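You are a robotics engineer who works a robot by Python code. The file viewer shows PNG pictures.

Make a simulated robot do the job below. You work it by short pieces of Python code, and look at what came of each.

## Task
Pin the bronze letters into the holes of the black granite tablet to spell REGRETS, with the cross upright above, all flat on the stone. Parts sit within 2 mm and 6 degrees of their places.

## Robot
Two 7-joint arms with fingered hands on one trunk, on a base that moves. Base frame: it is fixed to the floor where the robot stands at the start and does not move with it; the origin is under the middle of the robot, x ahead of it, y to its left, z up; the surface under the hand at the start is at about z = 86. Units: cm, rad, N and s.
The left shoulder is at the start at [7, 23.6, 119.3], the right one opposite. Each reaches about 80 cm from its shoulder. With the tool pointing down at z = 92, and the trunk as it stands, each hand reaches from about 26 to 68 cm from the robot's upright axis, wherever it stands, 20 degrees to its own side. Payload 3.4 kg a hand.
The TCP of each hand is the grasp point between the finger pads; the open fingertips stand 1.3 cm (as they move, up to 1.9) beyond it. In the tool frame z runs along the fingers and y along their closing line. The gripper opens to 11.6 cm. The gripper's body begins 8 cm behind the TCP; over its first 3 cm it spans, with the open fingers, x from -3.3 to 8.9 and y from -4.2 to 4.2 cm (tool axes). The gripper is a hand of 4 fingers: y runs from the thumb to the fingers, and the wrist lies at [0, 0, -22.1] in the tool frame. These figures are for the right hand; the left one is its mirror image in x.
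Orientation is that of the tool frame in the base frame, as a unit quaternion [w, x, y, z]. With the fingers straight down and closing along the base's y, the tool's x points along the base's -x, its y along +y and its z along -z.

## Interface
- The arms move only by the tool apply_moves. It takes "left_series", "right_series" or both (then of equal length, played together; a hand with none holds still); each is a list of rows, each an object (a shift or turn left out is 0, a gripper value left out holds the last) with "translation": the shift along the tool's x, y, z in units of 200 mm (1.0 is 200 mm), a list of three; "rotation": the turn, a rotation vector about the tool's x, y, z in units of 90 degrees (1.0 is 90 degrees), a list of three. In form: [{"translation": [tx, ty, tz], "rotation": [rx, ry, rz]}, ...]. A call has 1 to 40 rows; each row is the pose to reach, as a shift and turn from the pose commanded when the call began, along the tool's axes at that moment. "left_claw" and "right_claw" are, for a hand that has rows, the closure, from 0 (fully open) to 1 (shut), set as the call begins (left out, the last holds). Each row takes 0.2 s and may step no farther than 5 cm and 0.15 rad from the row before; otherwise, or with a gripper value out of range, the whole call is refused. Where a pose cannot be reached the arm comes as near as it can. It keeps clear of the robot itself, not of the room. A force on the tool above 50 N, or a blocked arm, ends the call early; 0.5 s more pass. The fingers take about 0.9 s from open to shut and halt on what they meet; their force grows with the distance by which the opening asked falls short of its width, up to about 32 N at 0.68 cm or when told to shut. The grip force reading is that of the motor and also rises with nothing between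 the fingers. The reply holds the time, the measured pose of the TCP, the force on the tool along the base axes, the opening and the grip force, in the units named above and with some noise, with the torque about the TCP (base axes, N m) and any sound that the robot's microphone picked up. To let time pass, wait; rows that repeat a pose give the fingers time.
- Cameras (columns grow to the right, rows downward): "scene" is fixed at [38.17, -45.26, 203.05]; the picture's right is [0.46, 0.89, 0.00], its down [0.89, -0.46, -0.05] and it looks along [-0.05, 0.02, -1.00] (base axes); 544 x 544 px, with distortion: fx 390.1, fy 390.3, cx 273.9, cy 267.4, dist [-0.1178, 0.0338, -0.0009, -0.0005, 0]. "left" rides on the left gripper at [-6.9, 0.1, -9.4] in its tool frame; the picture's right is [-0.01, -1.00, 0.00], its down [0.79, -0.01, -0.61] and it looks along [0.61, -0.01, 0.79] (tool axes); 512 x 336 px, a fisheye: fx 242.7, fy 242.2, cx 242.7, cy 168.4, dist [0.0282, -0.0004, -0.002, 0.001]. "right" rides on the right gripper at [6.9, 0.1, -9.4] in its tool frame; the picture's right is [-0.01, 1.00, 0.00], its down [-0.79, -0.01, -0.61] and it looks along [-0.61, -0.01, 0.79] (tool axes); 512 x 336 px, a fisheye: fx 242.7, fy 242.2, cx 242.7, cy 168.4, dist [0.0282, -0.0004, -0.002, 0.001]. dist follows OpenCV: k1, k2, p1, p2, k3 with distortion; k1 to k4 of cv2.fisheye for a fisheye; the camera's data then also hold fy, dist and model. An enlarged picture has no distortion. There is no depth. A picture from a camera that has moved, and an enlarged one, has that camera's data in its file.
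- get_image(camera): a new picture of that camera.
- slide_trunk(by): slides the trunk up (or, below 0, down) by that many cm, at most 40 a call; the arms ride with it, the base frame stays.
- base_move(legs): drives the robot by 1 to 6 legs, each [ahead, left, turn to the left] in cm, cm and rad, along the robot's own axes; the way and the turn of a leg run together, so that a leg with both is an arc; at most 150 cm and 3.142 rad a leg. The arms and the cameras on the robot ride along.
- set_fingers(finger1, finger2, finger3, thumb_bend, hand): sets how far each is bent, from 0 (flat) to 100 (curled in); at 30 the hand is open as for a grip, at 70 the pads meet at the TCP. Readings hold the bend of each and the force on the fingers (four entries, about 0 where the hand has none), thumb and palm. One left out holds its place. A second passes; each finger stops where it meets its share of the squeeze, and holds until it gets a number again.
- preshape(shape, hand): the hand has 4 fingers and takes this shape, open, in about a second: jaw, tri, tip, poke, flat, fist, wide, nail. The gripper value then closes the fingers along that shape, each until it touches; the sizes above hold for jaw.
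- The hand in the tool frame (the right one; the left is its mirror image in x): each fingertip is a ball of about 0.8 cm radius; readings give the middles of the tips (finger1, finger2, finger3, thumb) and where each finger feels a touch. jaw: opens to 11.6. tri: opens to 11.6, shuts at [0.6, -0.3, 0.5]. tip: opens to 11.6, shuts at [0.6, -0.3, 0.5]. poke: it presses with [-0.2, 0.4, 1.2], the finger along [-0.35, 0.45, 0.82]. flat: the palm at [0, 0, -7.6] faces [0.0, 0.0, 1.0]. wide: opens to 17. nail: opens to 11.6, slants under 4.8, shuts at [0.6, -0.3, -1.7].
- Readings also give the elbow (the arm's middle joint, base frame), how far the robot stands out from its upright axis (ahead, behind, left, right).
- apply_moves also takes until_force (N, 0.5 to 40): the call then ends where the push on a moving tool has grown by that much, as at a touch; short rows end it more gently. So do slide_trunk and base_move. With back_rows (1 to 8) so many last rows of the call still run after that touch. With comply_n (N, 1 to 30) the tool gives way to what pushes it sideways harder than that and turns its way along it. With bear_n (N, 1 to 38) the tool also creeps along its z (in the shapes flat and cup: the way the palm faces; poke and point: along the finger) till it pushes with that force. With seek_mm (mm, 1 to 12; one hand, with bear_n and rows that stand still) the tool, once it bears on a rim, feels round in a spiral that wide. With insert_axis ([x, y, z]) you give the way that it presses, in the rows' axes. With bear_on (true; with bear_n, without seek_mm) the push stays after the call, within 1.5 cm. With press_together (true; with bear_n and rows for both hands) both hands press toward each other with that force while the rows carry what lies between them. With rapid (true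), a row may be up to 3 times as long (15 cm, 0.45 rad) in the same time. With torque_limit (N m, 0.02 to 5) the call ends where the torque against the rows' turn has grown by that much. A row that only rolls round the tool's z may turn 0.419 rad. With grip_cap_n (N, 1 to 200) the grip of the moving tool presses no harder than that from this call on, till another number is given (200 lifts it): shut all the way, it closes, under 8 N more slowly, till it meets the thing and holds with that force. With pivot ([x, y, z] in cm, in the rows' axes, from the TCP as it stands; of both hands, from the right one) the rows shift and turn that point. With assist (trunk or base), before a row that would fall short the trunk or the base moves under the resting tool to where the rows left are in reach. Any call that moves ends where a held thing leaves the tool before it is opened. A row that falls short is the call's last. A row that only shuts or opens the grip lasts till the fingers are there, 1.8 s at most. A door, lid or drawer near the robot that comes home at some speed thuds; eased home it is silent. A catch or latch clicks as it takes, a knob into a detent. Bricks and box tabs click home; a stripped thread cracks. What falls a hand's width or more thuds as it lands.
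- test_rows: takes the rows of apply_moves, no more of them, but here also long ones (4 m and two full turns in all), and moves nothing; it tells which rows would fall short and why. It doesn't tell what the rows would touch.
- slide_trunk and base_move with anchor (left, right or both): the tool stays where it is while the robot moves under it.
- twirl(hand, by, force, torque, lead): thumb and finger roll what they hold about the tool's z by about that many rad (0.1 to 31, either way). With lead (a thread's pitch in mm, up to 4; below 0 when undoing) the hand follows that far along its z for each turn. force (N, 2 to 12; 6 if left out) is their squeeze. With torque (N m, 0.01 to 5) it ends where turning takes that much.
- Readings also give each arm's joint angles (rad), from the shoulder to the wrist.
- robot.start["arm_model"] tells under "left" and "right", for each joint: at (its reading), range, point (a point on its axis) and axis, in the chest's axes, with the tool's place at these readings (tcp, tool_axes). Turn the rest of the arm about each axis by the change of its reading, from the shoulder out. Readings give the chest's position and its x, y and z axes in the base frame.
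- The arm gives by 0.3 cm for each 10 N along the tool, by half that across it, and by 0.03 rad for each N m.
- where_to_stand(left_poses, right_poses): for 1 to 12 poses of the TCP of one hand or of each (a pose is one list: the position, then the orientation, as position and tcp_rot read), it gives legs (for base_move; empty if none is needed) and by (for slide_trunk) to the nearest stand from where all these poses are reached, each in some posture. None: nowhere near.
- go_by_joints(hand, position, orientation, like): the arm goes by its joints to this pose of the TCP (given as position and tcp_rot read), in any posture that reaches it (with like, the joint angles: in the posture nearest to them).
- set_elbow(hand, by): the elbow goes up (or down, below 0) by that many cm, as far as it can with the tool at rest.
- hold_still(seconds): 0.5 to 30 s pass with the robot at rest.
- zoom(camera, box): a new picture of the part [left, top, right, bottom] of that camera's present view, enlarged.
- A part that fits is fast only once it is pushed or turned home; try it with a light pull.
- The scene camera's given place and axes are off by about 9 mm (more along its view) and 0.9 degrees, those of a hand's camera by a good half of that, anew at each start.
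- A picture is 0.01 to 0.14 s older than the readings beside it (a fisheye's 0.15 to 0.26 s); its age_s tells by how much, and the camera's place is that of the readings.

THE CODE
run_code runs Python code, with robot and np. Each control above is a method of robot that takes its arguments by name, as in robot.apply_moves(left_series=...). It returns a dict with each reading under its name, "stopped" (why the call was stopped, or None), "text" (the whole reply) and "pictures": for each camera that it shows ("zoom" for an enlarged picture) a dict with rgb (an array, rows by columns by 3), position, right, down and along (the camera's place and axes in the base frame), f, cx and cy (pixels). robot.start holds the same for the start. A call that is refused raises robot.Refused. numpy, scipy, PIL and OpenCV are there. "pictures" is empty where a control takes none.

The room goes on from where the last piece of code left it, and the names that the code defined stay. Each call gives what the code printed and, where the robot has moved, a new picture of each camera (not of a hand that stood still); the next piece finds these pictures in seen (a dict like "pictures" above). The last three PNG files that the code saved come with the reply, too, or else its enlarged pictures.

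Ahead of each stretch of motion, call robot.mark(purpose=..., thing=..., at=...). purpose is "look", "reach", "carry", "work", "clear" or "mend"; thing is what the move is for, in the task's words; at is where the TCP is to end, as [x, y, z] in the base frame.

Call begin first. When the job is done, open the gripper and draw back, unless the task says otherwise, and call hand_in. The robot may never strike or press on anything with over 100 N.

Request:
begin()

```text
The code runs in /workdir/runs/start0.
time: 0.0
left_position: [48.64, -0.28, 115.97]
left_tcp_rot: [0.0, 0.0, 1.0, 0.001]
left_contact_force: [-0.2, 0.2, 0.4]
left_moment: [0.02, 0.0, 0.02]
left_grip_width: 11.59
left_gripper_force: 0.1
left_shape: jaw
left_bend: [30.0, 30.0, 30.0, 30.0]
left_finger forces: [0.1, 0.0, 0.0, 0.0, 0.1, 0.0]
left_fingertips: [[-1.93, 6.59, 0.47], [1.87, 6.62, 0.49], [1.93, -6.62, 0.48], [-1.93, -6.63, 0.47]]
left_joint angles: [1.84, 0.115, -1.323, 1.164, -1.426, 1.925, -0.463]
left_elbow: [33.26, 24.38, 127.48]
right_position: [26.86, -39.13, 119.68]
right_tcp_rot: [-0.001, 0.0, 1.0, 0.0]
right_contact_force: [0.5, -0.5, 0.1]
right_moment: [0.02, 0.03, 0.04]
right_grip_width: 11.6
right_gripper_force: 0.0
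right_shape: jaw
right_bend: [30.0, 30.0, 30.0, 30.0]
right_finger forces: [0.0, 0.0, 0.0, 0.0, 0.0, 0.1]
right_fingertips: [[1.92, 6.58, 0.48], [-1.9, 6.56, 0.56], [-1.87, -6.62, 0.47], [1.9, -6.53, 0.49]]
right_joint angles: [0.745, 2.197, -0.208, 2.103, -0.841, 1.82, 1.892]
right_elbow: [-1.42, -46.23, 132.39]
trunk travel left (down, up): [-70.0, 24.0]
robot x, y, heading: [-0.08, -0.53, -0.0]
stands out: [58.3, 26.3, 30.9, 53.6]
chest position: [0.21, -0.11, 119.3]
chest axes: [[1.0, 0.0, -0.002], [0.0, 1.0, 0.0014], [0.002, -0.0014, 1.0]]
at 0 s; pictures: scene, right, left
```

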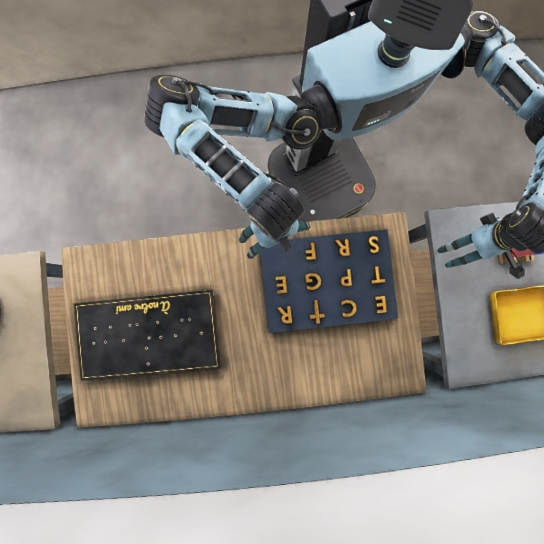

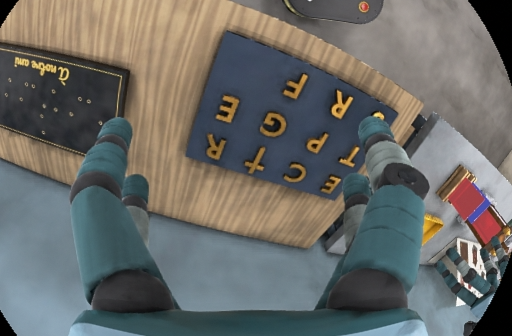

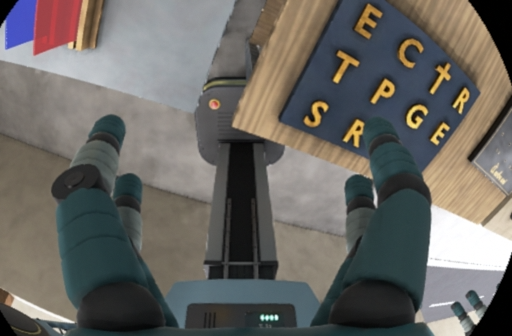

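```python
import numpy as np, cv2, json
from PIL import Image
print(robot.start.keys())
for k,v in robot.start['pictures'].items():
    print(k,{a:(b if a!='rgb' else b.shape) for a,b in v.items()})
print(robot.start['arm_model'])
z1=robot.zoom(camera='scene',box=[65,260,235,400])
z2=robot.zoom(camera='scene',box=[250,210,410,350])
for z in (z1,z2):
    print({a:(b if a!='rgb' else b.shape) for a,b in z['pictures']['zoom'].items()})
    print(z['text'])
```

```text
dict_keys(['stopped', 'text', 'time', 'left_position', 'left_tcp_rot', 'left_contact_force', 'left_moment', 'left_grip_width', 'left_gripper_force', 'left_shape', 'left_bend', 'left_finger forces', 'left_fingertips', 'left_joint angles', 'left_elbow', 'right_position', 'right_tcp_rot', 'right_contact_force', 'right_moment', 'right_grip_width', 'right_gripper_force', 'right_shape', 'right_bend', 'right_finger forces', 'right_fingertips', 'right_joint angles', 'right_elbow', 'trunk travel left (down, up)', 'robot x, y, heading', 'stands out', 'chest position', 'chest axes', 'pictures', 'arm_model'])
scene {'position': array([ 38.17, -45.26, 203.05]), 'right': array([0.4557, 0.8901, 0.    ]), 'down': array([ 0.8888, -0.4551, -0.0535]), 'along': array([-0.0476,  0.0244, -0.9986]), 'f': 390.1, 'cx': 273.9, 'cy': 267.4, 'fy': 390.3, 'dist': array([-0.1178,  0.0338, -0.0009, -0.0005,  0.    ]), 'model': 'radial', 'age_s': 0.048, 'rgb': (544, 544, 3)}
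right {'position': array([ 19.92, -39.04, 129.23]), 'right': array([ 7.7e-03,  1.0e+00, -1.0e-04]), 'down': array([ 0.7948, -0.0061,  0.6068]), 'along': array([ 0.6068, -0.0047, -0.7948]), 'f': 242.7, 'cx': 242.7, 'cy': 168.4, 'fy': 242.2, 'dist': array([ 0.0282, -0.0004, -0.002 ,  0.001 ]), 'model': 'fisheye', 'age_s': 0.239, 'rgb': (336, 512, 3)}
left {'position': array([ 55.78,  -0.24, 125.36]), 'right': array([ 0.01  , -1.    , -0.0011]), 'down': array([-0.7942, -0.0085,  0.6076]), 'along': array([-0.6076, -0.0052, -0.7942]), 'f': 242.7, 'cx': 242.7, 'cy': 168.4, 'fy': 242.2, 'dist': array([ 0.0282, -0.0004, -0.002 ,  0.001 ]), 'model': 'fisheye', 'age_s': 0.227, 'rgb': (336, 512, 3)}
{'left': {'at': [1.8394, 0.11484, -1.32313, 1.16379, -1.42541, 1.9258, -0.46216], 'range': [[-1.15192, 2.96706], [-0.40143, 2.56563], [-2.56563, 2.56563], [0.03491, 2.51327], [-2.86234, 2.86234], [-2.00713, 2.00713], [-3.00197, 3.00197]], 'point': [[6.77, 17.09, 0.0], [6.77, 23.78, -0.01], [14.62, 24.72, 2.17], [33.07, 24.16, 8.01], [39.59, 17.42, 11.81], [48.2, 0.11, 19.05], [48.21, 0.1, 13.55]], 'axis': [[0.0, -1.0, 0.0014], [-0.2673, 0.0014, 0.9636], [-0.9573, -0.115, -0.2654], [0.2862, -0.2449, -0.9263], [-0.417, 0.8386, -0.3506], [0.895, 0.446, 0.0022], [-0.0034, 0.0019, 1.0]], 'slides': [False, False, False, False, False, False, False], 'tcp': [48.27, 0.07, -3.09], 'tool_axes': [[-1.0, -0.0002, -0.0034], [-0.0002, 1.0, -0.0019], [0.0034, -0.0019, -1.0]]}, 'right': {'at': [0.74578, 2.19789, -0.20735, 2.10277, -0.84142, 1.82055, 1.89176], 'range': [[-1.15192, 2.96706], [-0.40143, 2.56563], [-2.56563, 2.56563], [0.03491, 2.51327], [-2.86234, 2.86234], [-2.00713, 2.00713], [-3.00197, 3.00197]], 'point': [[6.77, -16.75, 0.05], [6.77, -23.44, 0.06], [3.49, -30.08, 3.6], [-1.77, -45.91,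 13.41], [7.38, -45.1, 17.69], [26.33, -38.77, 22.84], [26.35, -38.78, 17.34]], 'axis': [[0.0, -1.0, 0.0014], [-0.7332, -0.001, -0.68], [-0.399, -0.8091, 0.4314], [-0.3878, 0.5753, 0.7202], [0.9185, 0.3069, 0.2494], [-0.3162, 0.9487, -0.0028], [0.003, -0.0019, -1.0]], 'slides': [False, False, False, False, False, False, False], 'tcp': [26.4, -38.81, 0.7], 'tool_axes': [[-1.0, -0.0008, -0.003], [-0.0008, 1.0, -0.0019], [0.003, -0.0019, -1.0]]}}
{'position': array([ 38.17, -45.26, 203.05]), 'right': array([0.4557, 0.8901, 0.    ]), 'down': array([ 0.8888, -0.4551, -0.0535]), 'along': array([-0.0476,  0.0244, -0.9986]), 'f': 1180.1, 'cx': 661.6, 'cy': 72.9, 'age_s': 0.048, 'rgb': (544, 544, 3)}
3.03 times; it has an f, cx and cy of its own
{'position': array([ 38.17, -45.26, 203.05]), 'right': array([0.4557, 0.8901, 0.    ]), 'down': array([ 0.8888, -0.4551, -0.0535]), 'along': array([-0.0476,  0.0244, -0.9986]), 'f': 1302.3, 'cx': 80.1, 'cy': 228.5, 'age_s': 0.048, 'rgb': (544, 544, 3)}
3.34 times; it has an f, cx and cy of its own
at 0 s; pictures: 002_zoom.png, 003_zoom.png
```

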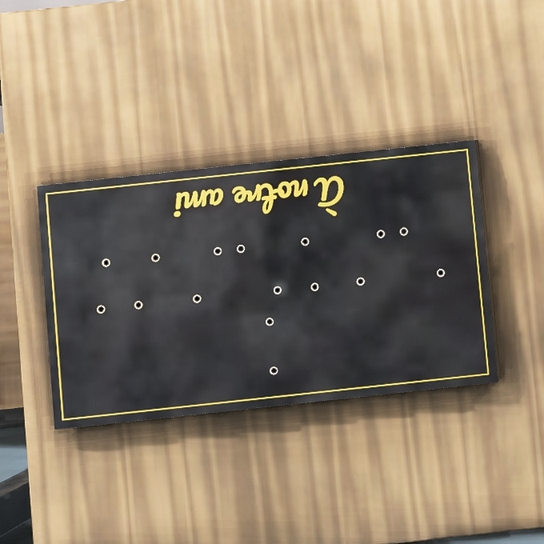

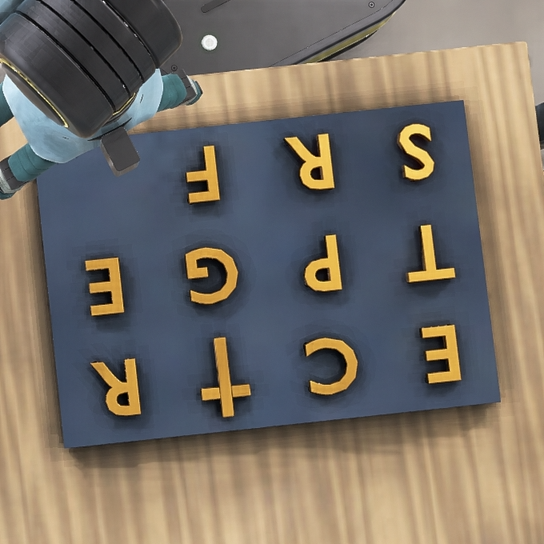

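```python
Z={}
def zoom(cam,box,name=None):
    z=robot.zoom(camera=cam,box=box)
    p=z['pictures']['zoom']
    if name: Z[name]=p
    return p
a=zoom('scene',[70,285,160,375],'tabL')
b=zoom('scene',[135,285,225,375],'tabR')
c=zoom('right',[180,20,400,210],'matR')
```

```text
at 0 s; pictures: 004_zoom.png, 005_zoom.png, 006_zoom.png
```

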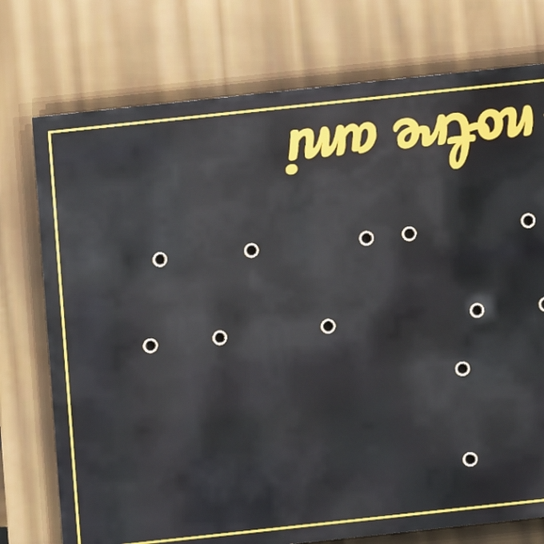

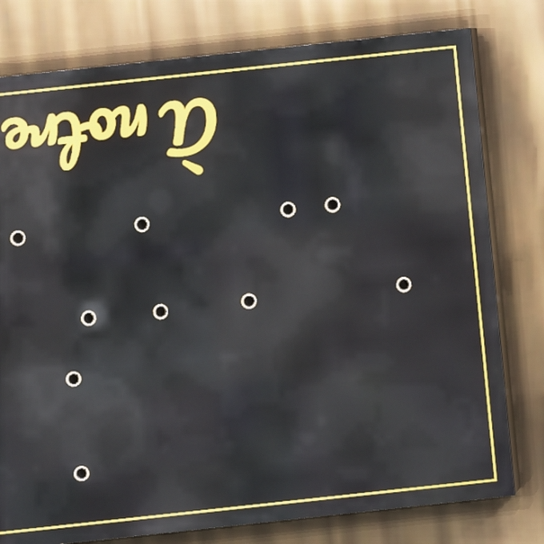

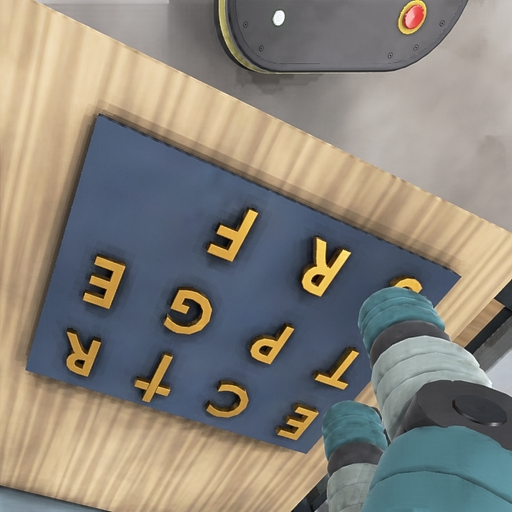

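```python
a=zoom('scene',[260,240,350,330],'matL')
b=zoom('scene',[310,230,400,320],'matR2')
c=zoom('left',[280,0,490,170],'matLeftCam')
```

```text
at 0 s; pictures: 007_zoom.png, 008_zoom.png, 009_zoom.png
```

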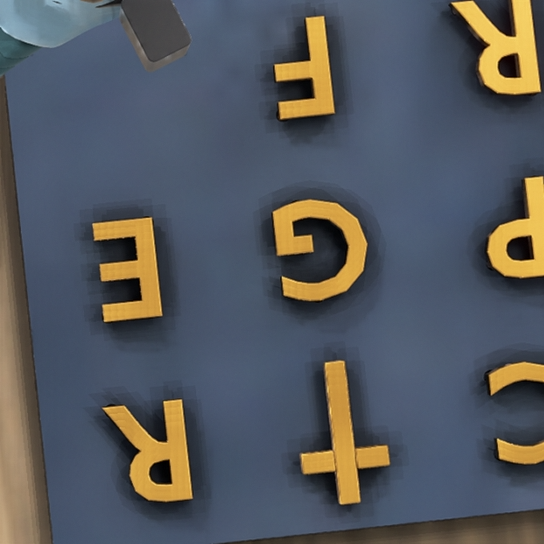

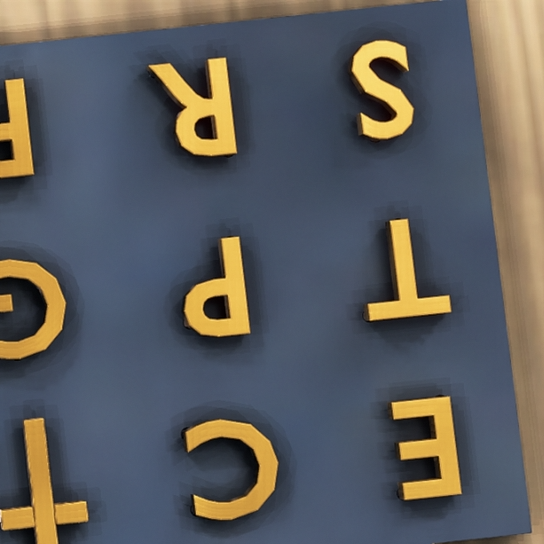

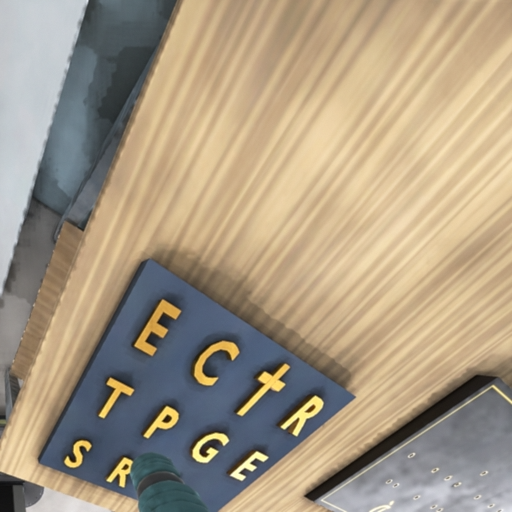

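```python
a=zoom('right',[200,85,290,175],'r1')
b=zoom('left',[400,50,480,150],'l1')
c=zoom('left',[320,0,410,90],'l2')
for n in ['r1','l1','l2']:
    print(n,{a:(b if a!='rgb' else b.shape) for a,b in Z[n].items()})
```

```text
r1 {'position': array([ 19.92, -39.04, 129.23]), 'right': array([ 7.7e-03,  1.0e+00, -1.0e-04]), 'down': array([ 0.7948, -0.0061,  0.6068]), 'along': array([ 0.6068, -0.0047, -0.7948]), 'f': 1315.0, 'cx': 242.5, 'cy': 475.5, 'age_s': 0.239, 'rgb': (512, 512, 3)}
l1 {'position': array([ 55.78,  -0.24, 125.36]), 'right': array([ 0.01  , -1.    , -0.0011]), 'down': array([-0.7942, -0.0085,  0.6076]), 'along': array([-0.6076, -0.0052, -0.7942]), 'f': 600.2, 'cx': -448.7, 'cy': 522.2, 'age_s': 0.227, 'rgb': (512, 512, 3)}
l2 {'position': array([ 55.78,  -0.24, 125.36]), 'right': array([ 0.01  , -1.    , -0.0011]), 'down': array([-0.7942, -0.0085,  0.6076]), 'along': array([-0.6076, -0.0052, -0.7942]), 'f': 776.9, 'cx': -263.3, 'cy': 780.4, 'age_s': 0.227, 'rgb': (512, 512, 3)}
at 0 s; pictures: 010_zoom.png, 011_zoom.png, 012_zoom.png
```

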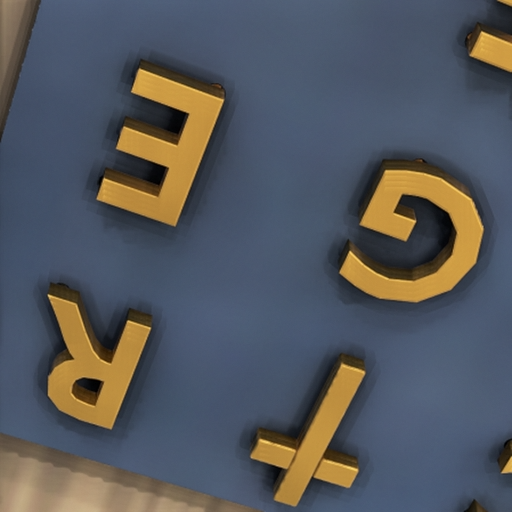

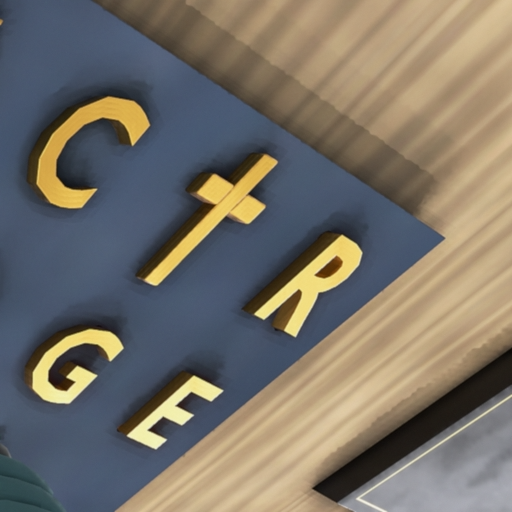

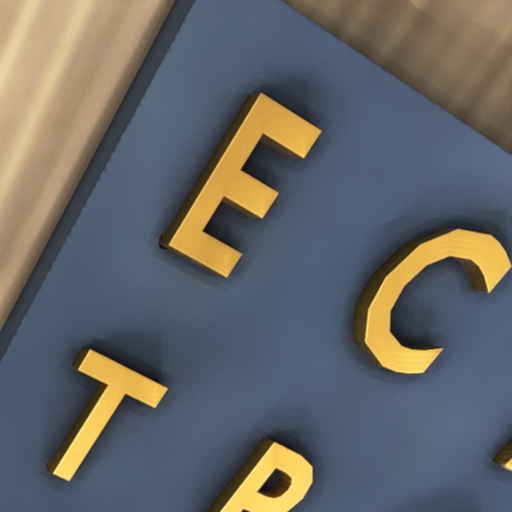

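```python
from scipy.spatial.transform import Rotation as Rot
from scipy.optimize import least_squares
np.set_printoptions(precision=3,suppress=True,linewidth=160)
def camR(p): return np.array([p['right'],p['down'],p['along']],float).T
def norm_xy(p,uv):
    uv=np.atleast_2d(np.array(uv,float))
    fy=p.get('fy',p['f'])
    K=np.array([[p['f'],0,p['cx']],[0,fy,p['cy']],[0,0,1]])
    m=p.get('model')
    if m=='fisheye': return cv2.fisheye.undistortPoints(uv[:,None,:],K,np.array(p['dist']))[:,0]
    if m=='radial': return cv2.undistortPoints(uv[:,None,:],K,np.array(p['dist']))[:,0]
    return (uv-[p['cx'],p['cy']])/[p['f'],fy]
def rays(p,uv):
    n=norm_xy(p,uv); d=np.c_[n,np.ones(len(n))]@camR(p).T
    return d/np.linalg.norm(d,axis=1)[:,None]
def onz(p,uv,z):
    d=rays(p,uv); o=np.array(p['position'],float)
    return o+d*((z-o[2])/d[:,2])[:,None]
def proj(p,X):
    X=np.atleast_2d(X); c=(X-np.array(p['position']))@camR(p)
    fy=p.get('fy',p['f']); K=np.array([[p['f'],0,p['cx']],[0,fy,p['cy']],[0,0,1]])
    m=p.get('model')
    if m=='fisheye': return cv2.fisheye.projectPoints(c[:,None,:],np.zeros(3),np.zeros(3),K,np.array(p['dist']))[0][:,0]
    if m=='radial': return cv2.projectPoints(c[:,None,:],np.zeros(3),np.zeros(3),K,np.array(p['dist']))[0][:,0]
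    return c[:,:2]/c[:,2:]*[p['f'],fy]+[p['cx'],p['cy']]
def tri(obs):
    A=np.zeros((3,3));b=np.zeros(3)
    for p,uv in obs:
        d=rays(p,uv)[0];o=np.array(p['position']);M=np.eye(3)-np.outer(d,d);A+=M;b+=M@o
    X=np.linalg.solve(A,b)
    res=[np.linalg.norm(np.cross(X-np.array(p['position']),rays(p,uv)[0])) for p,uv in obs]
    return X,np.array(res)
Z['tab']=z1['pictures']['zoom'];Z['mat']=z2['pictures']['zoom']
print('R top-left corner',tri([(Z['matL'],(193,498)),(Z['r1'],(111,429)),(Z['l1'],(341,235))]))
print('E top-left corner',tri([(Z['matL'],(162,316)),(Z['r1'],(177,226)),(Z['l1'],(195,375))]))
print('cross top',tri([(Z['matL'],(360,502)),(Z['r1'],(295,506)),(Z['l1'],(263,153))]))
print('mat corner',tri([(Z['mat'],(64,447)),(Z['matR'],(26,370)),(Z['l1'],(444,238))]))
print('mat corner2',tri([(Z['mat'],(500,401)),(Z['matR'],(306,453)),(Z['matLeftCam'],(149,260))]))
print('mat corner3',tri([(Z['mat'],(464,100)),(Z['matR'],(461,274)),(Z['matLeftCam'],(39,461))]))
S0=robot.start['pictures']
print('table corners',onz(S0['scene'],[(63,248),(405,212),(426,394),(77,428)],86))
print('tablet corners',onz(Z['tab'],[(37,186),(474,140),(495,381),(55,428)],88))
t=zoom('right',[0,30,150,180],'tabRc')
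```

```text
R top-left corner (array([ 48.971, -44.69 ,  88.573]), array([0.713, 0.479, 0.443]))
E top-left corner (array([ 40.51 , -41.915,  88.641]), array([0.707, 0.543, 0.335]))
cross top (array([ 52.838, -37.59 ,  88.459]), array([0.705, 0.434, 0.44 ]))
mat corner (array([ 48.67 , -51.971,  87.567]), array([0.7  , 0.564, 0.441]))
mat corner2 (array([ 62.357, -16.304,  87.696]), array([0.718, 0.353, 0.484]))
mat corner3 (array([37.623, -6.649, 87.629]), array([0.439, 0.387, 0.129]))
table corners [[  -2.704  -98.138   86.   ]
 [  35.803    1.271   86.   ]
 [  88.081  -18.756   86.   ]
 [  49.105 -119.058   86.   ]]
tablet corners [[  14.832 -101.463   88.   ]
 [  30.186  -61.682   88.   ]
 [  51.818  -70.266   88.   ]
 [  36.538 -109.897   88.   ]]
at 0 s; pictures: 013_zoom.png
```

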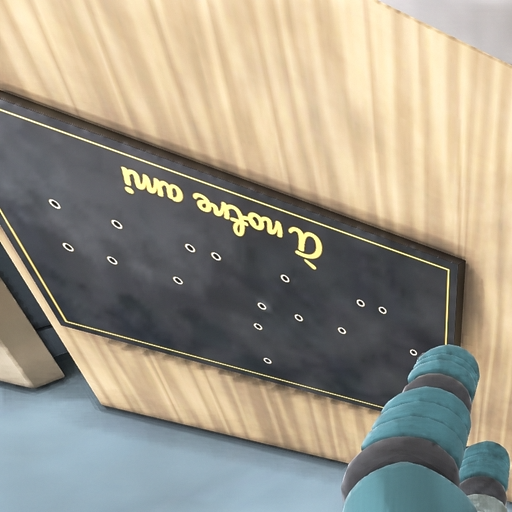

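```python
from scipy import ndimage as ndi
def refine_hole(p,uv,r=14):
    g=p['rgb'].astype(float).mean(2); u,v=int(round(uv[0])),int(round(uv[1]))
    w=g[v-r:v+r+1,u-r:u+r+1]
    bg=np.median(w); th=(bg+w.max())/2
    m=w>th
    lab,n=ndi.label(m,np.ones((3,3)))
    k=np.argmax(ndi.sum(m,lab,range(1,n+1)))+1
    ring=ndi.binary_fill_holes(lab==k)
    yy,xx=np.nonzero(ring)
    return np.array([xx.mean()+u-r,yy.mean()+v-r]),np.sqrt(ring.sum()/np.pi)
hs=[(441,273),(404,231),(381,234),(360,281),(315,287),(305,242),(277,290),(241,249),(218,251),(197,299),(156,258),(138,305),(106,263),(101,309),(270,322),(274,371)]
hr=[(413,352),(382,310),(360,303),(342,330),(299,317),(285,278),(262,306),(216,256),(190,248),(178,280),(117,224),(112,260),(55,204),(68,246),(258,326),(267,361)]
H=[]
for a,b in zip(hs,hr):
    ua,ra=refine_hole(Z['tab'],a,8); ub,rb=refine_hole(Z['tabRc'],b,8)
    X,res=tri([(Z['tab'],ua),(Z['tabRc'],ub)])
    H.append(onz(Z['tab'],ua,88)[0]); print(ua,ra,X,res)
H=np.array(H)
c=onz(Z['tab'],[(46,193),(467,149),(488,374),(63,420)],88)
ex=(c[0]-c[1])+(c[3]-c[2]); ex/=np.linalg.norm(ex); print(ex,np.degrees(np.arctan2(ex[1],ex[0]))+90)
ey=np.array([-ex[1],ex[0],0]); print(np.degrees(np.arctan2(*(c[2]-c[1]+c[3]-c[0])[1::-1])))
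o=c.mean(0)
print(o); print(np.c_[(H-o)@ex,(H-o)@ey]); print(np.c_[(c-o)@ex,(c-o)@ey])
def rectify(p,o,ex,ey,w,h,s):
    xs=(np.arange(int(w*s))+.5)/s-w/2; ys=h/2-(np.arange(int(h*s))+.5)/s
    X,Y=np.meshgrid(xs,ys); P=np.array(o)+X[...,None]*ex+Y[...,None]*ey
    uv=proj(p,P.reshape(-1,3)).reshape(X.shape+(2,)).astype(np.float32)
    return cv2.remap(p['rgb'],uv[...,0],uv[...,1],cv2.INTER_CUBIC)
Image.fromarray(rectify(Z['tab'],o,ex,ey,46,26,22)).save('tabrect.png')
om=onz(Z['mat'],(272,272),88.5)[0]
Image.fromarray(rectify(Z['mat'],om,ex,ey,46,34,22)).save('matrect.png')
print(om)
```

```text
[440.431 272.471] 4.029119531035698 [ 40.283 -70.766  85.495] [0.128 0.128]
[403.415 231.057] 4.1073621666150775 [ 34.958 -72.268  85.347] [0.106 0.106]
[380.5 233.5] 4.068428945128219 [ 34.119 -74.407  85.384] [0.079 0.079]
[360.151 281.151] 4.1073621666150775 [ 37.384 -78.261  85.493] [0.059 0.059]
[314.36 286.5 ] 3.989422804014327 [ 35.777 -82.531  85.503] [0.039 0.039]
[304.72 241.36] 3.989422804014327 [ 31.336 -81.465  85.419] [0.009 0.009]
[277.216 289.686] 4.029119531035698 [ 34.363 -85.926  85.575] [0.01 0.01]
[240.431 248.471] 4.029119531035698 [ 29.014 -87.451  85.458] [0.046 0.046]
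[217.358 250.679] 4.1073621666150775 [ 28.172 -89.553  85.528] [0.049 0.049]
[196.611 298.389] 4.145929793656026 [ 31.453 -93.391  85.612] [0.047 0.047]
[155.073 257.345] 4.1841419359420025 [ 25.926 -95.313  85.571] [0.081 0.081]
[138.   304.63] 4.145929793656026 [ 29.334 -98.797  85.651] [0.085 0.085]
[105.618 262.309] 4.1841419359420025 [ 24.105 -99.868  85.608] [0.117 0.117]
[100.389 308.907] 4.145929793656026 [  28.008 -102.273   85.668] [0.098 0.098]
[269.4 321.4] 3.989422804014327 [ 36.793 -87.958  85.631] [0.007 0.007]
[273.314 370.216] 4.029119531035698 [ 41.262 -89.651  85.726] [0.04 0.04]
[-0.36  -0.933  0.   ] -21.076653967920663
-21.249304014245805
[ 33.405 -85.777  88.   ]
[[-16.858   0.727]
 [-13.669  -3.616]
 [-11.439  -3.615]
 [ -9.058   0.74 ]
 [ -4.608   0.786]
 [ -4.068  -3.633]
 [ -1.01    0.713]
 [  2.185  -3.606]
 [  4.426  -3.629]
 [  6.81    0.725]
 [ 10.477  -3.624]
 [ 12.491   0.725]
 [ 15.277  -3.651]
 [ 16.137   0.751]
 [  0.007   3.658]
 [  0.04    8.337]]
[[ 20.498 -10.923]
 [-20.564 -10.869]
 [-20.49   10.869]
 [ 20.556  10.923]]
[ 43.808 -29.188  88.5  ]
at 0 s; pictures: tabrect.png, matrect.png
```

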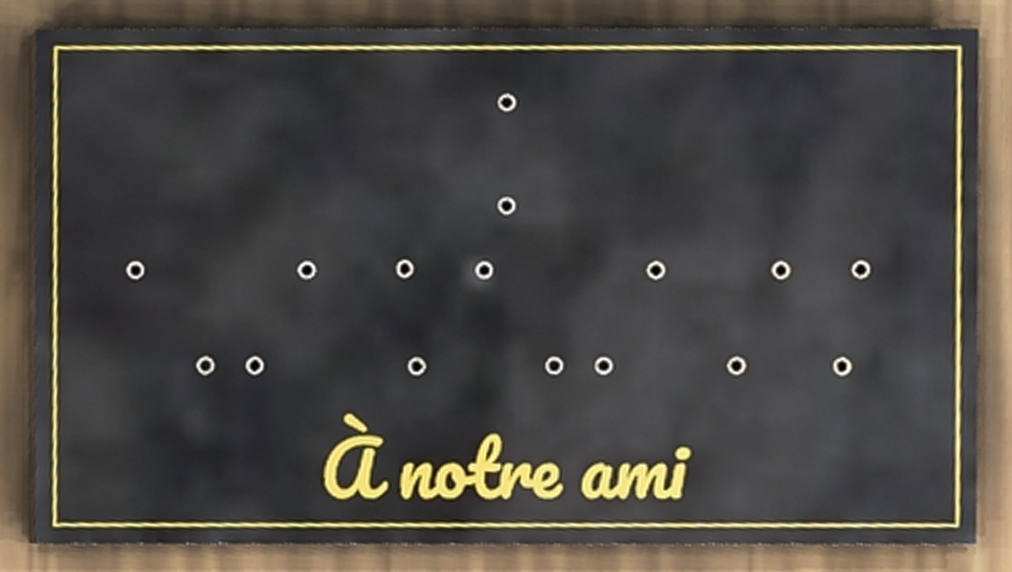

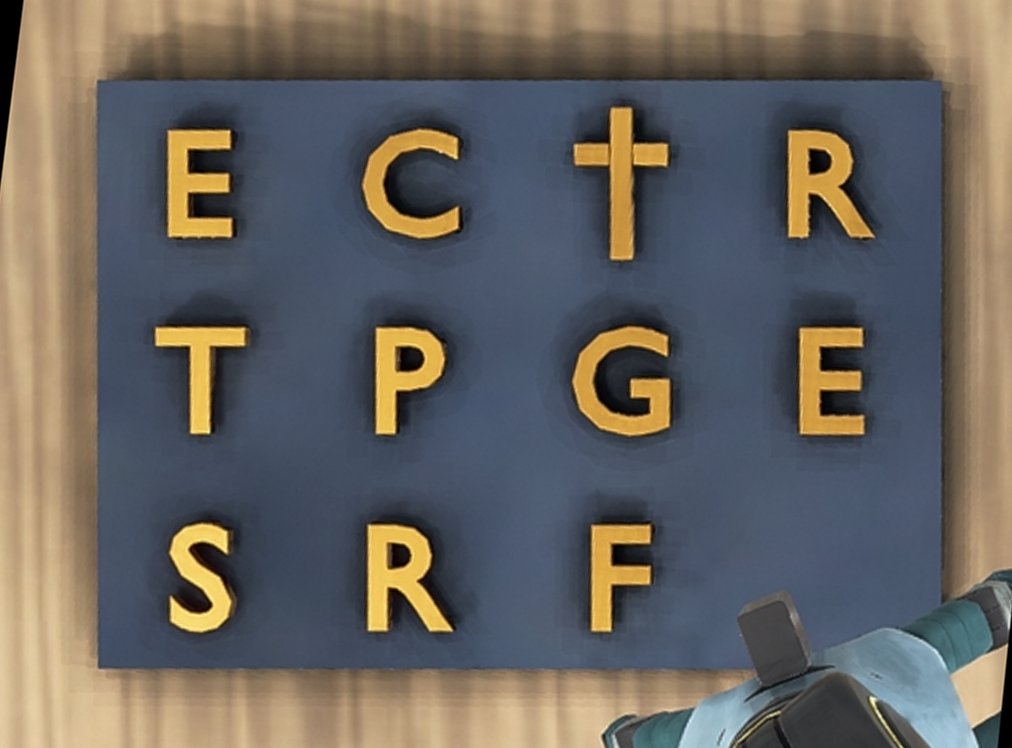

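```python
th=np.radians(-21.15)
EY=np.array([np.cos(th),np.sin(th),0]); EX=np.array([np.sin(th),-np.cos(th),0]); EZ=np.array([0,0,1.])
O=np.array([33.4,-85.8,0])
def T2W(x,y,z=0): return O+x*EX+y*EY+z*EZ
def W2T(P): P=np.array(P,float)-O; return np.stack([P@EX,P@EY,P@EZ],-1)
def quat(R): q=Rot.from_matrix(R).as_quat(); return [float(q[3]),float(q[0]),float(q[1]),float(q[2])]
def qR(q): return Rot.from_quat([q[1],q[2],q[3],q[0]]).as_matrix()
def Rtool(xdir): 
    x=np.array(xdir,float);z=-EZ;return np.array([x,np.cross(z,x),z]).T
picks={'E1':(-70.5,-2.1),'X':(-51.3,-2.1),'R2':(-42.8,-2.1),'T':(-70.4,-11),'G':(-51.3,-11),'E2':(-41.8,-11),'S':(-70.4,-20),'R1':(-62,-20)}
places={'R1':(-16.7,-1.45),'E1':(-10.2,-1.45),'G':(-4.4,-1.45),'R2':(-0.8,-1.45),'E2':(5.6,-1.45),'T':(10.6,-1.45),'S':(15.7,-1.45),'X':(0,6)}
for name,xd in (('cam right',EX),('cam left',-EX)):
    R=Rtool(xd)
    for sel in (['E1','S','T'],['S','T'],['R1','E1','G','R2','E2']):
        poses=[list(map(float,T2W(*d[k],90)))+quat(R) for k in sel for d in (picks,places)]
        r=robot.where_to_stand(right_poses=poses)
        print(name,sel,r['text'])
a=zoom('left',[170,20,330,200],'lbase')
b=zoom('scene',[330,130,480,280],'sbase')
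c=zoom('right',[250,0,450,120],'rbase')
```

```text
cam right ['E1', 'S', 'T'] legs: [[0.0, -30.0, 0.0], [0.0, 0.0, 0.524]]
by: 0.0
cam right ['S', 'T'] legs: [[0.0, -30.0, 0.0], [0.0, 0.0, 0.262]]
by: 0.0
cam right ['R1', 'E1', 'G', 'R2', 'E2'] legs: [[0.0, -22.5, 0.0], [0.0, 0.0, 0.262]]
by: 0.0
cam left ['E1', 'S', 'T'] legs: [[0.0, -30.0, 0.0], [0.0, 0.0, 0.524]]
by: 0.0
cam left ['S', 'T'] legs: [[0.0, -30.0, 0.0], [0.0, 0.0, 0.262]]
by: 0.0
cam left ['R1', 'E1', 'G', 'R2', 'E2'] legs: [[0.0, -22.5, 0.0], [0.0, 0.0, 0.262]]
by: 0.0
at 0 s; pictures: scene, 020_zoom.png, 021_zoom.png, 022_zoom.png
```

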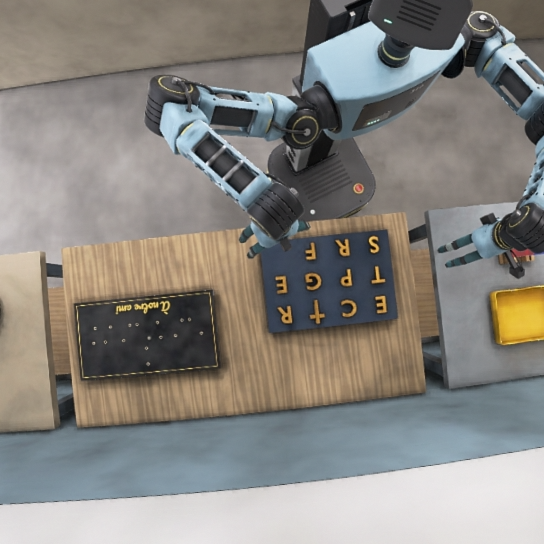

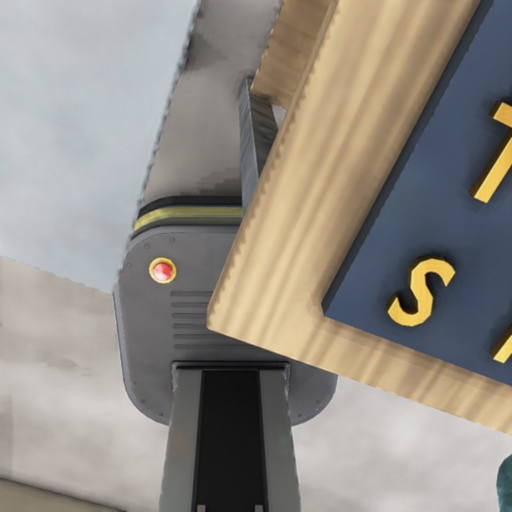

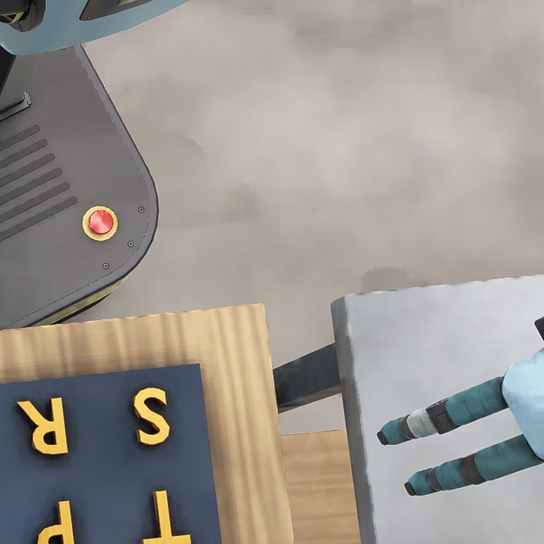

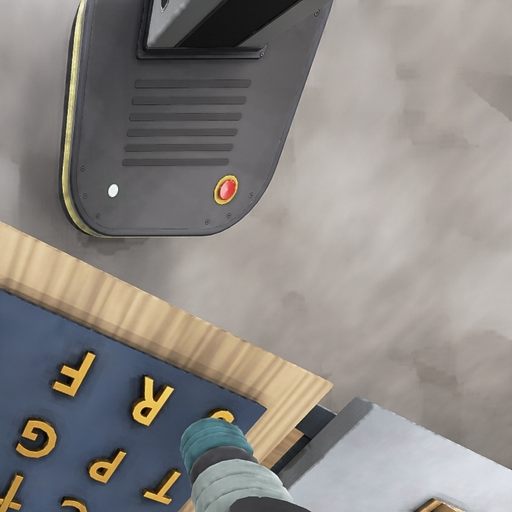

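```python
print('button',tri([(Z['sbase'],(99,222)),(Z['lbase'],(162,270)),(Z['rbase'],(227,189))]))
print('base outline right cam z=20',onz(Z['rbase'],[(85,0),(62,150),(62,200),(72,225),(100,237),(200,235),(240,220),(275,175),(330,0)],20))
for z in (10,15,20,25,30):
    print(z,W2T(onz(Z['sbase'],[(282,434),(345,429)],z))[:,:2].ravel(),W2T(onz(Z['lbase'],[(255,88),(283,108),(285,0)],z))[:,:2].ravel())
print('leg',W2T(onz(Z['lbase'],[(243,78)],0)))
AM=robot.start['arm_model']['right']
def fk(q,AM=AM,all=False):
    R=np.eye(3);t=np.zeros(3);pts=[]
    for i in range(7):
        p=np.array(AM['point'][i]);a=np.array(AM['axis'][i]);a=a/np.linalg.norm(a)
        pts.append(R@p+t)
        Ri=Rot.from_rotvec(a*(q[i]-AM['at'][i])).as_matrix()
        t=t+R@(p-Ri@p);R=R@Ri
    P=R@np.array(AM['tcp'])+t; Rt=R@np.array(AM['tool_axes']).T
    return (P,Rt,np.array(pts)) if all else (P,Rt)
lo=np.array(AM['range'])[:,0];hi=np.array(AM['range'])[:,1]
def ik(P,R,q0,w=0.02):
    def f(q):
        p,r,pts=fk(q,all=True)
        return np.r_[(p-P),20*Rot.from_matrix(r@R.T).as_rotvec(),w*(q-q0)]
    s=least_squares(f,np.clip(q0,lo+.051,hi-.051),bounds=(lo+.05,hi-.05))
    return s.x,np.linalg.norm(s.fun[:6])
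def chestpose(bx,by,h,zc=119.3):
    return np.array([bx,by,zc]),Rot.from_euler('z',h).as_matrix()
q0=np.array(AM['at'])
def evalstand(tx,ty,hdeg,xd,zc=119.3,verbose=True):
    b=T2W(tx,ty);c,Rc=chestpose(b[0],b[1],np.radians(hdeg),zc)
    sh=c+Rc@np.array(AM['point'][1])
    out=[]
    for d in (picks,places):
        for k in ['R1','E1','G','R2','E2','T','S','X']:
            P=T2W(*d[k],89);dist=np.linalg.norm(P+[0,0,22.1]-sh)
            q,e=ik(Rc.T@(P-c),Rc.T@Rtool(xd),q0)
            out.append(dist)
            if verbose: print(k,round(dist,1),q,round(e,2))
    return max(out),min(out)
evalstand(-40,-51.3,30,EX)
```

```text
button (array([14.545, 11.788, 24.708]), array([0.612, 0.242, 0.388]))
base outline right cam z=20 [[-12.194 -21.261  20.   ]
 [  7.541 -23.207  20.   ]
 [ 15.795 -22.276  20.   ]
 [ 20.344 -19.418  20.   ]
 [ 22.677 -12.445  20.   ]
 [ 22.475  11.275  20.   ]
 [ 19.716  19.648  20.   ]
 [ 11.904  24.189  20.   ]
 [-11.851  23.208  20.   ]]
10 [-110.235  -22.062 -119.465  -21.834] [-79.003 -22.484 -73.323 -23.47  -79.343  -9.601]
15 [-108.404  -21.754 -117.394  -21.533] [-79.388 -21.943 -73.954 -22.886 -79.713  -9.618]
20 [-106.572  -21.446 -115.324  -21.231] [-79.772 -21.402 -74.585 -22.303 -80.082  -9.635]
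25 [-104.741  -21.139 -113.254  -20.929] [-80.156 -20.861 -75.215 -21.719 -80.452  -9.652]
30 [-102.91   -20.831 -111.183  -20.627] [-80.541 -20.32  -75.846 -21.135 -80.822  -9.67 ]
leg [[-80.899 -22.909   0.   ]]
R1 33.7 [-1.102  2.516  0.826  2.18  -1.499  0.928  2.285] 1.97
E1 48.7 [-1.102  2.516  0.695  1.64  -1.184  0.862  1.627] 4.28
G 28.5 [-0.702  2.397  0.262  2.316 -1.446  0.737  1.992] 0.0
R2 30.5 [ 0.285  1.71  -0.639  2.237 -1.682  1.213  1.515] 0.0
E2 22.6 [ 0.343  1.696 -0.744  2.463 -1.758  1.251  1.743] 1.5
T 44.4 [-1.102  2.516  0.782  1.857 -1.32   0.859  1.905] 4.68
S 41.6 [-1.102  2.516  0.856  2.06  -1.432  0.822  2.16 ] 6.68
X 34.8 [-0.702  2.297  0.193  2.057 -1.278  0.796  1.594] 0.0
R1 31.8 [ 0.837  2.417 -1.635  2.185 -1.393  0.811  0.57 ] 0.0
E1 35.1 [ 1.026  2.5   -1.778  2.044 -1.377  0.91   0.322] 0.0
G 38.7 [ 1.024  2.516 -1.842  1.88  -1.255  0.897  0.082] 0.0
R2 41.3 [ 1.067  2.516 -1.881  1.76  -1.209  0.928 -0.052] 0.0
E2 46.1 [ 1.258  2.516 -1.919  1.505 -1.246  1.076 -0.246] 0.0
T 50.1 [ 1.51   2.508 -1.872  1.255 -1.415  1.269 -0.391] 0.0
S 54.4 [ 1.629  2.4   -1.859  0.909 -1.452  1.35  -0.604] 0.0
X 47.0 [ 1.213  2.298 -1.833  1.449 -1.237  1.091 -0.071] 0.0
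at 0 s; pictures: none, as the robot has not moved
```

```python
def zavg(cam,box,n=4):
    ps=[robot.zoom(camera=cam,box=box)['pictures']['zoom'] for _ in range(n)]
    p=dict(ps[0]); p['rgb']=np.clip(np.mean([q['rgb'].astype(float) for q in ps],0)+.5,0,255).astype(np.uint8)
    return p
Z['s_matA']=zavg('scene',[262,245,352,335]); Z['s_matB']=zavg('scene',[310,230,400,320])
Z['s_tabA']=zavg('scene',[80,295,170,385]); Z['s_tabB']=zavg('scene',[125,295,215,385])
goal=T2W(-36.9,-55.5); hd=np.radians(29)
d=goal[:2]-np.array([-0.08,-0.53])
V=np.array([[np.sin(hd),-(1-np.cos(hd))],[1-np.cos(hd),np.sin(hd)]])/hd
al=np.linalg.solve(V,d); print(goal,al)
robot.mark(purpose='reach',thing='bronze letters',at=[float(v) for v in T2W(-32.4,-8.3,119.7)])
r=robot.base_move(legs=[[float(al[0]),float(al[1]),float(hd)]])
print(r['text'])
```

```text
[ -5.048 -31.361   0.   ] [-12.663 -28.912]
time: 2.6
left_position: [37.37, -7.23, 116.09]
left_tcp_rot: [0.0, -0.253, 0.968, 0.002]
left_contact_force: [-0.6, 0.1, 0.0]
left_moment: [0.02, 0.02, 0.01]
left_grip_width: 11.59
left_gripper_force: 0.0
left_shape: jaw
left_bend: [30.0, 30.0, 30.0, 30.0]
left_finger forces: [0.0, 0.1, 0.0, 0.1, 0.0, 0.1]
left_fingertips: [[-1.93, 6.59, 0.47], [1.87, 6.62, 0.49], [1.93, -6.62, 0.48], [-1.93, -6.63, 0.47]]
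left_joint angles: [1.84, 0.112, -1.323, 1.162, -1.426, 1.927, -0.463]
left_elbow: [12.18, 6.44, 127.11]
right_position: [37.39, -51.84, 119.76]
right_tcp_rot: [-0.001, -0.253, 0.967, 0.002]
right_contact_force: [-0.3, 0.6, 0.7]
right_moment: [-0.01, 0.02, 0.02]
right_grip_width: 11.6
right_gripper_force: 0.1
right_shape: jaw
right_bend: [30.0, 30.0, 30.0, 30.0]
right_finger forces: [0.0, 0.0, 0.0, 0.0, 0.1, 0.0]
right_fingertips: [[1.92, 6.58, 0.48], [-1.9, 6.56, 0.56], [-1.87, -6.62, 0.47], [1.9, -6.53, 0.49]]
right_joint angles: [0.745, 2.197, -0.209, 2.101, -0.841, 1.82, 1.89]
right_elbow: [16.05, -71.62, 132.55]
trunk travel left (down, up): [-70.0, 24.0]
robot x, y, heading: [-4.75, -30.71, 0.509]
stands out: [58.2, 26.3, 30.7, 53.8]
chest position: [-4.95, -30.91, 119.3]
chest axes: [[0.8727, 0.4882, -0.0015], [-0.4882, 0.8727, 0.0025], [0.0025, -0.0014, 1.0]]
at 3 s; pictures: scene, right, left, 037_zoom.png, 038_zoom.png, 039_zoom.png
```

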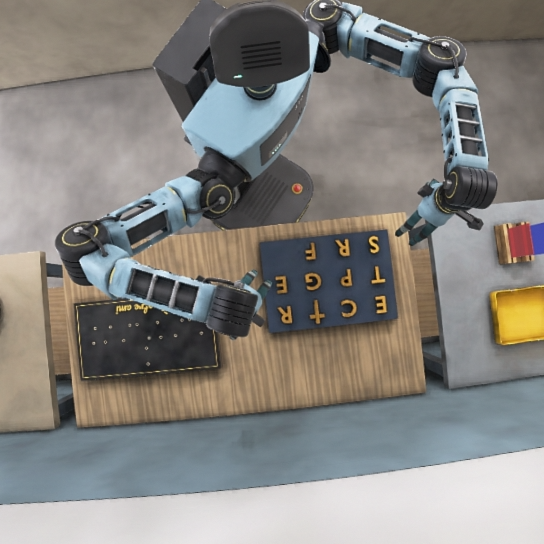

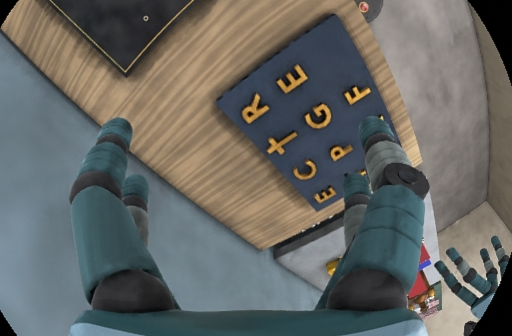

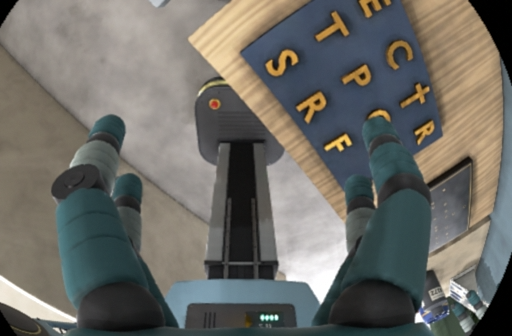

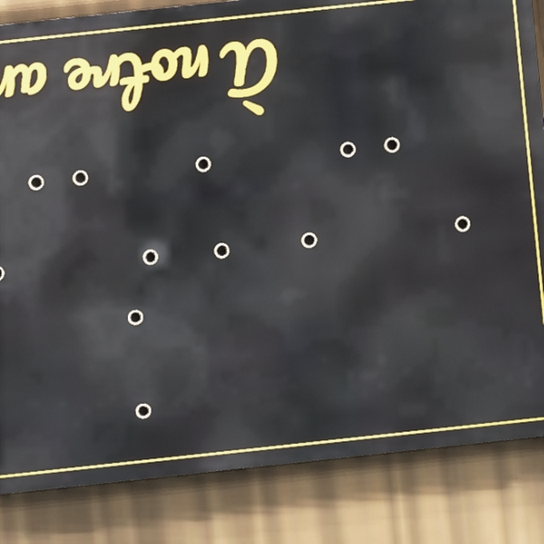

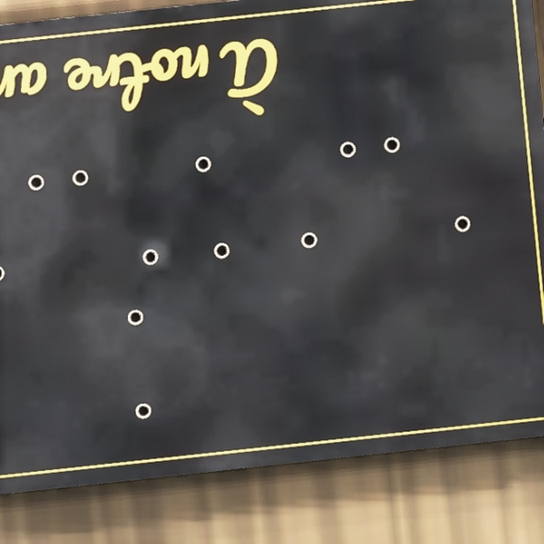

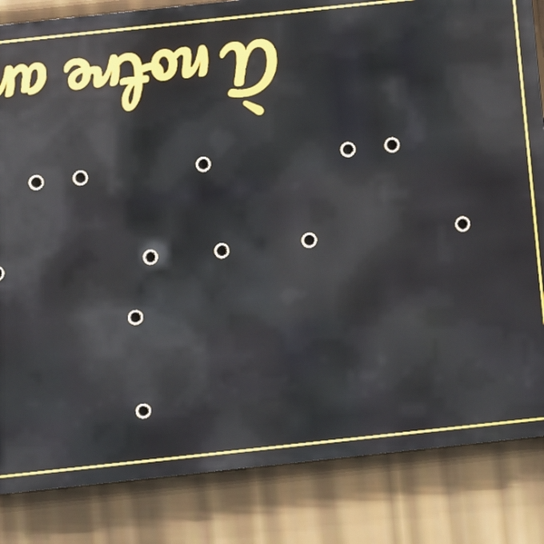

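```python
last=r
Z['r2a']=zoom('right',[230,55,340,165]); 
Z['l2a']=zoom('left',[255,35,365,145])
Z['l2b']=zoom('left',[380,30,480,160])
print(r.keys())
def rows_from(P0,R0,poses):
    out=[]
    for P,R in poses:
        out.append({'translation':[float(v) for v in R0.T@(np.array(P)-P0)/20],'rotation':[float(v) for v in Rot.from_matrix(R0.T@R).as_rotvec()/(np.pi/2)]})
    return out
P0=np.array(r['right_position']);R0=qR(r['right_tcp_rot'])
RT=Rtool(EX)
poses=[]
for k in ['R1','E1','G','R2','E2','T','S']:
    pp=[(T2W(*picks[k],95),RT),(T2W(*picks[k],89),RT),(T2W(*picks[k],95),RT),(T2W(*places[k],95),RT),(T2W(*places[k],89),RT)]
    t=robot.test_rows(right_series=rows_from(P0,R0,pp)); print(k,t['text'])
```

```text
dict_keys(['stopped', 'text', 'time', 'left_position', 'left_tcp_rot', 'left_contact_force', 'left_moment', 'left_grip_width', 'left_gripper_force', 'left_shape', 'left_bend', 'left_finger forces', 'left_fingertips', 'left_joint angles', 'left_elbow', 'right_position', 'right_tcp_rot', 'right_contact_force', 'right_moment', 'right_grip_width', 'right_gripper_force', 'right_shape', 'right_bend', 'right_finger forces', 'right_fingertips', 'right_joint angles', 'right_elbow', 'trunk travel left (down, up)', 'robot x, y, heading', 'stands out', 'chest position', 'chest axes', 'pictures'])
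R1 right hand would fall short: row 2 (row 2: joint 1, 2 at its end (1 is at the shoulder); short by 3.0 cm and 0.0 rad; another posture of the arm reaches the last pose; with assist the robot looks for a place from which the rows are in reach)
right fingertips at the last pose, as now bent (base frame): [[31.0, -69.0, 88.6], [32.4, -65.5, 88.6], [44.7, -70.3, 88.7], [43.3, -73.8, 88.7]]
E1 right hand would fall short: row 1, 2, 3, 4 (row 1: joint 1, 2 at its end (1 is at the shoulder); short by 5.3 cm and 0.087 rad; another posture of the arm reaches the last pose; with assist the robot looks for a place from which the rows are in reach)
right fingertips at the last pose, as now bent (base frame): [[28.7, -75.1, 88.6], [30.0, -71.6, 88.6], [42.4, -76.3, 88.7], [41.0, -79.9, 88.7]]
G every row is in reach
right fingertips at the last pose, as now bent (base frame): [[26.6, -80.5, 88.7], [27.9, -77.0, 88.6], [40.3, -81.7, 88.7], [38.9, -85.3, 88.7]]
R2 every row is in reach
right fingertips at the last pose, as now bent (base frame): [[25.3, -83.9, 88.7], [26.6, -80.3, 88.7], [38.9, -85.1, 88.7], [37.6, -88.6, 88.7]]
E2 right hand would fall short: row 4 (row 4: joint 2 at its end (1 is at the shoulder); short by 16.3 cm and 0.0 rad; another posture of the arm reaches the last pose; with assist the robot looks for a place from which the rows are in reach)
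right fingertips at the last pose, as now bent (base frame): [[23.0, -89.8, 88.7], [24.3, -86.3, 88.7], [36.6, -91.1, 88.7], [35.3, -94.6, 88.7]]
T right hand would fall short: row 1, 2, 3 (row 1: joint 1, 2 at its end (1 is at the shoulder); short by 4.8 cm and 0.07 rad; another posture of the arm reaches the last pose; with assist the robot looks for a place from which the rows are in reach)
right fingertips at the last pose, as now bent (base frame): [[21.1, -94.5, 88.7], [22.5, -91.0, 88.7], [34.8, -95.7, 88.7], [33.5, -99.3, 88.7]]
S right hand would fall short: row 1, 2, 3, 4 (row 1: joint 1, 2 at its end (1 is at the shoulder); short by 6.6 cm and 0.105 rad; another posture of the arm reaches the last pose; with assist the robot looks for a place from which the rows are in reach)
right fingertips at the last pose, as now bent (base frame): [[19.3, -99.2, 88.7], [20.7, -95.7, 88.7], [33.0, -100.5, 88.7], [31.6, -104.0, 88.7]]
at 3 s; pictures: scene, 042_zoom.png, 043_zoom.png, 044_zoom.png
```

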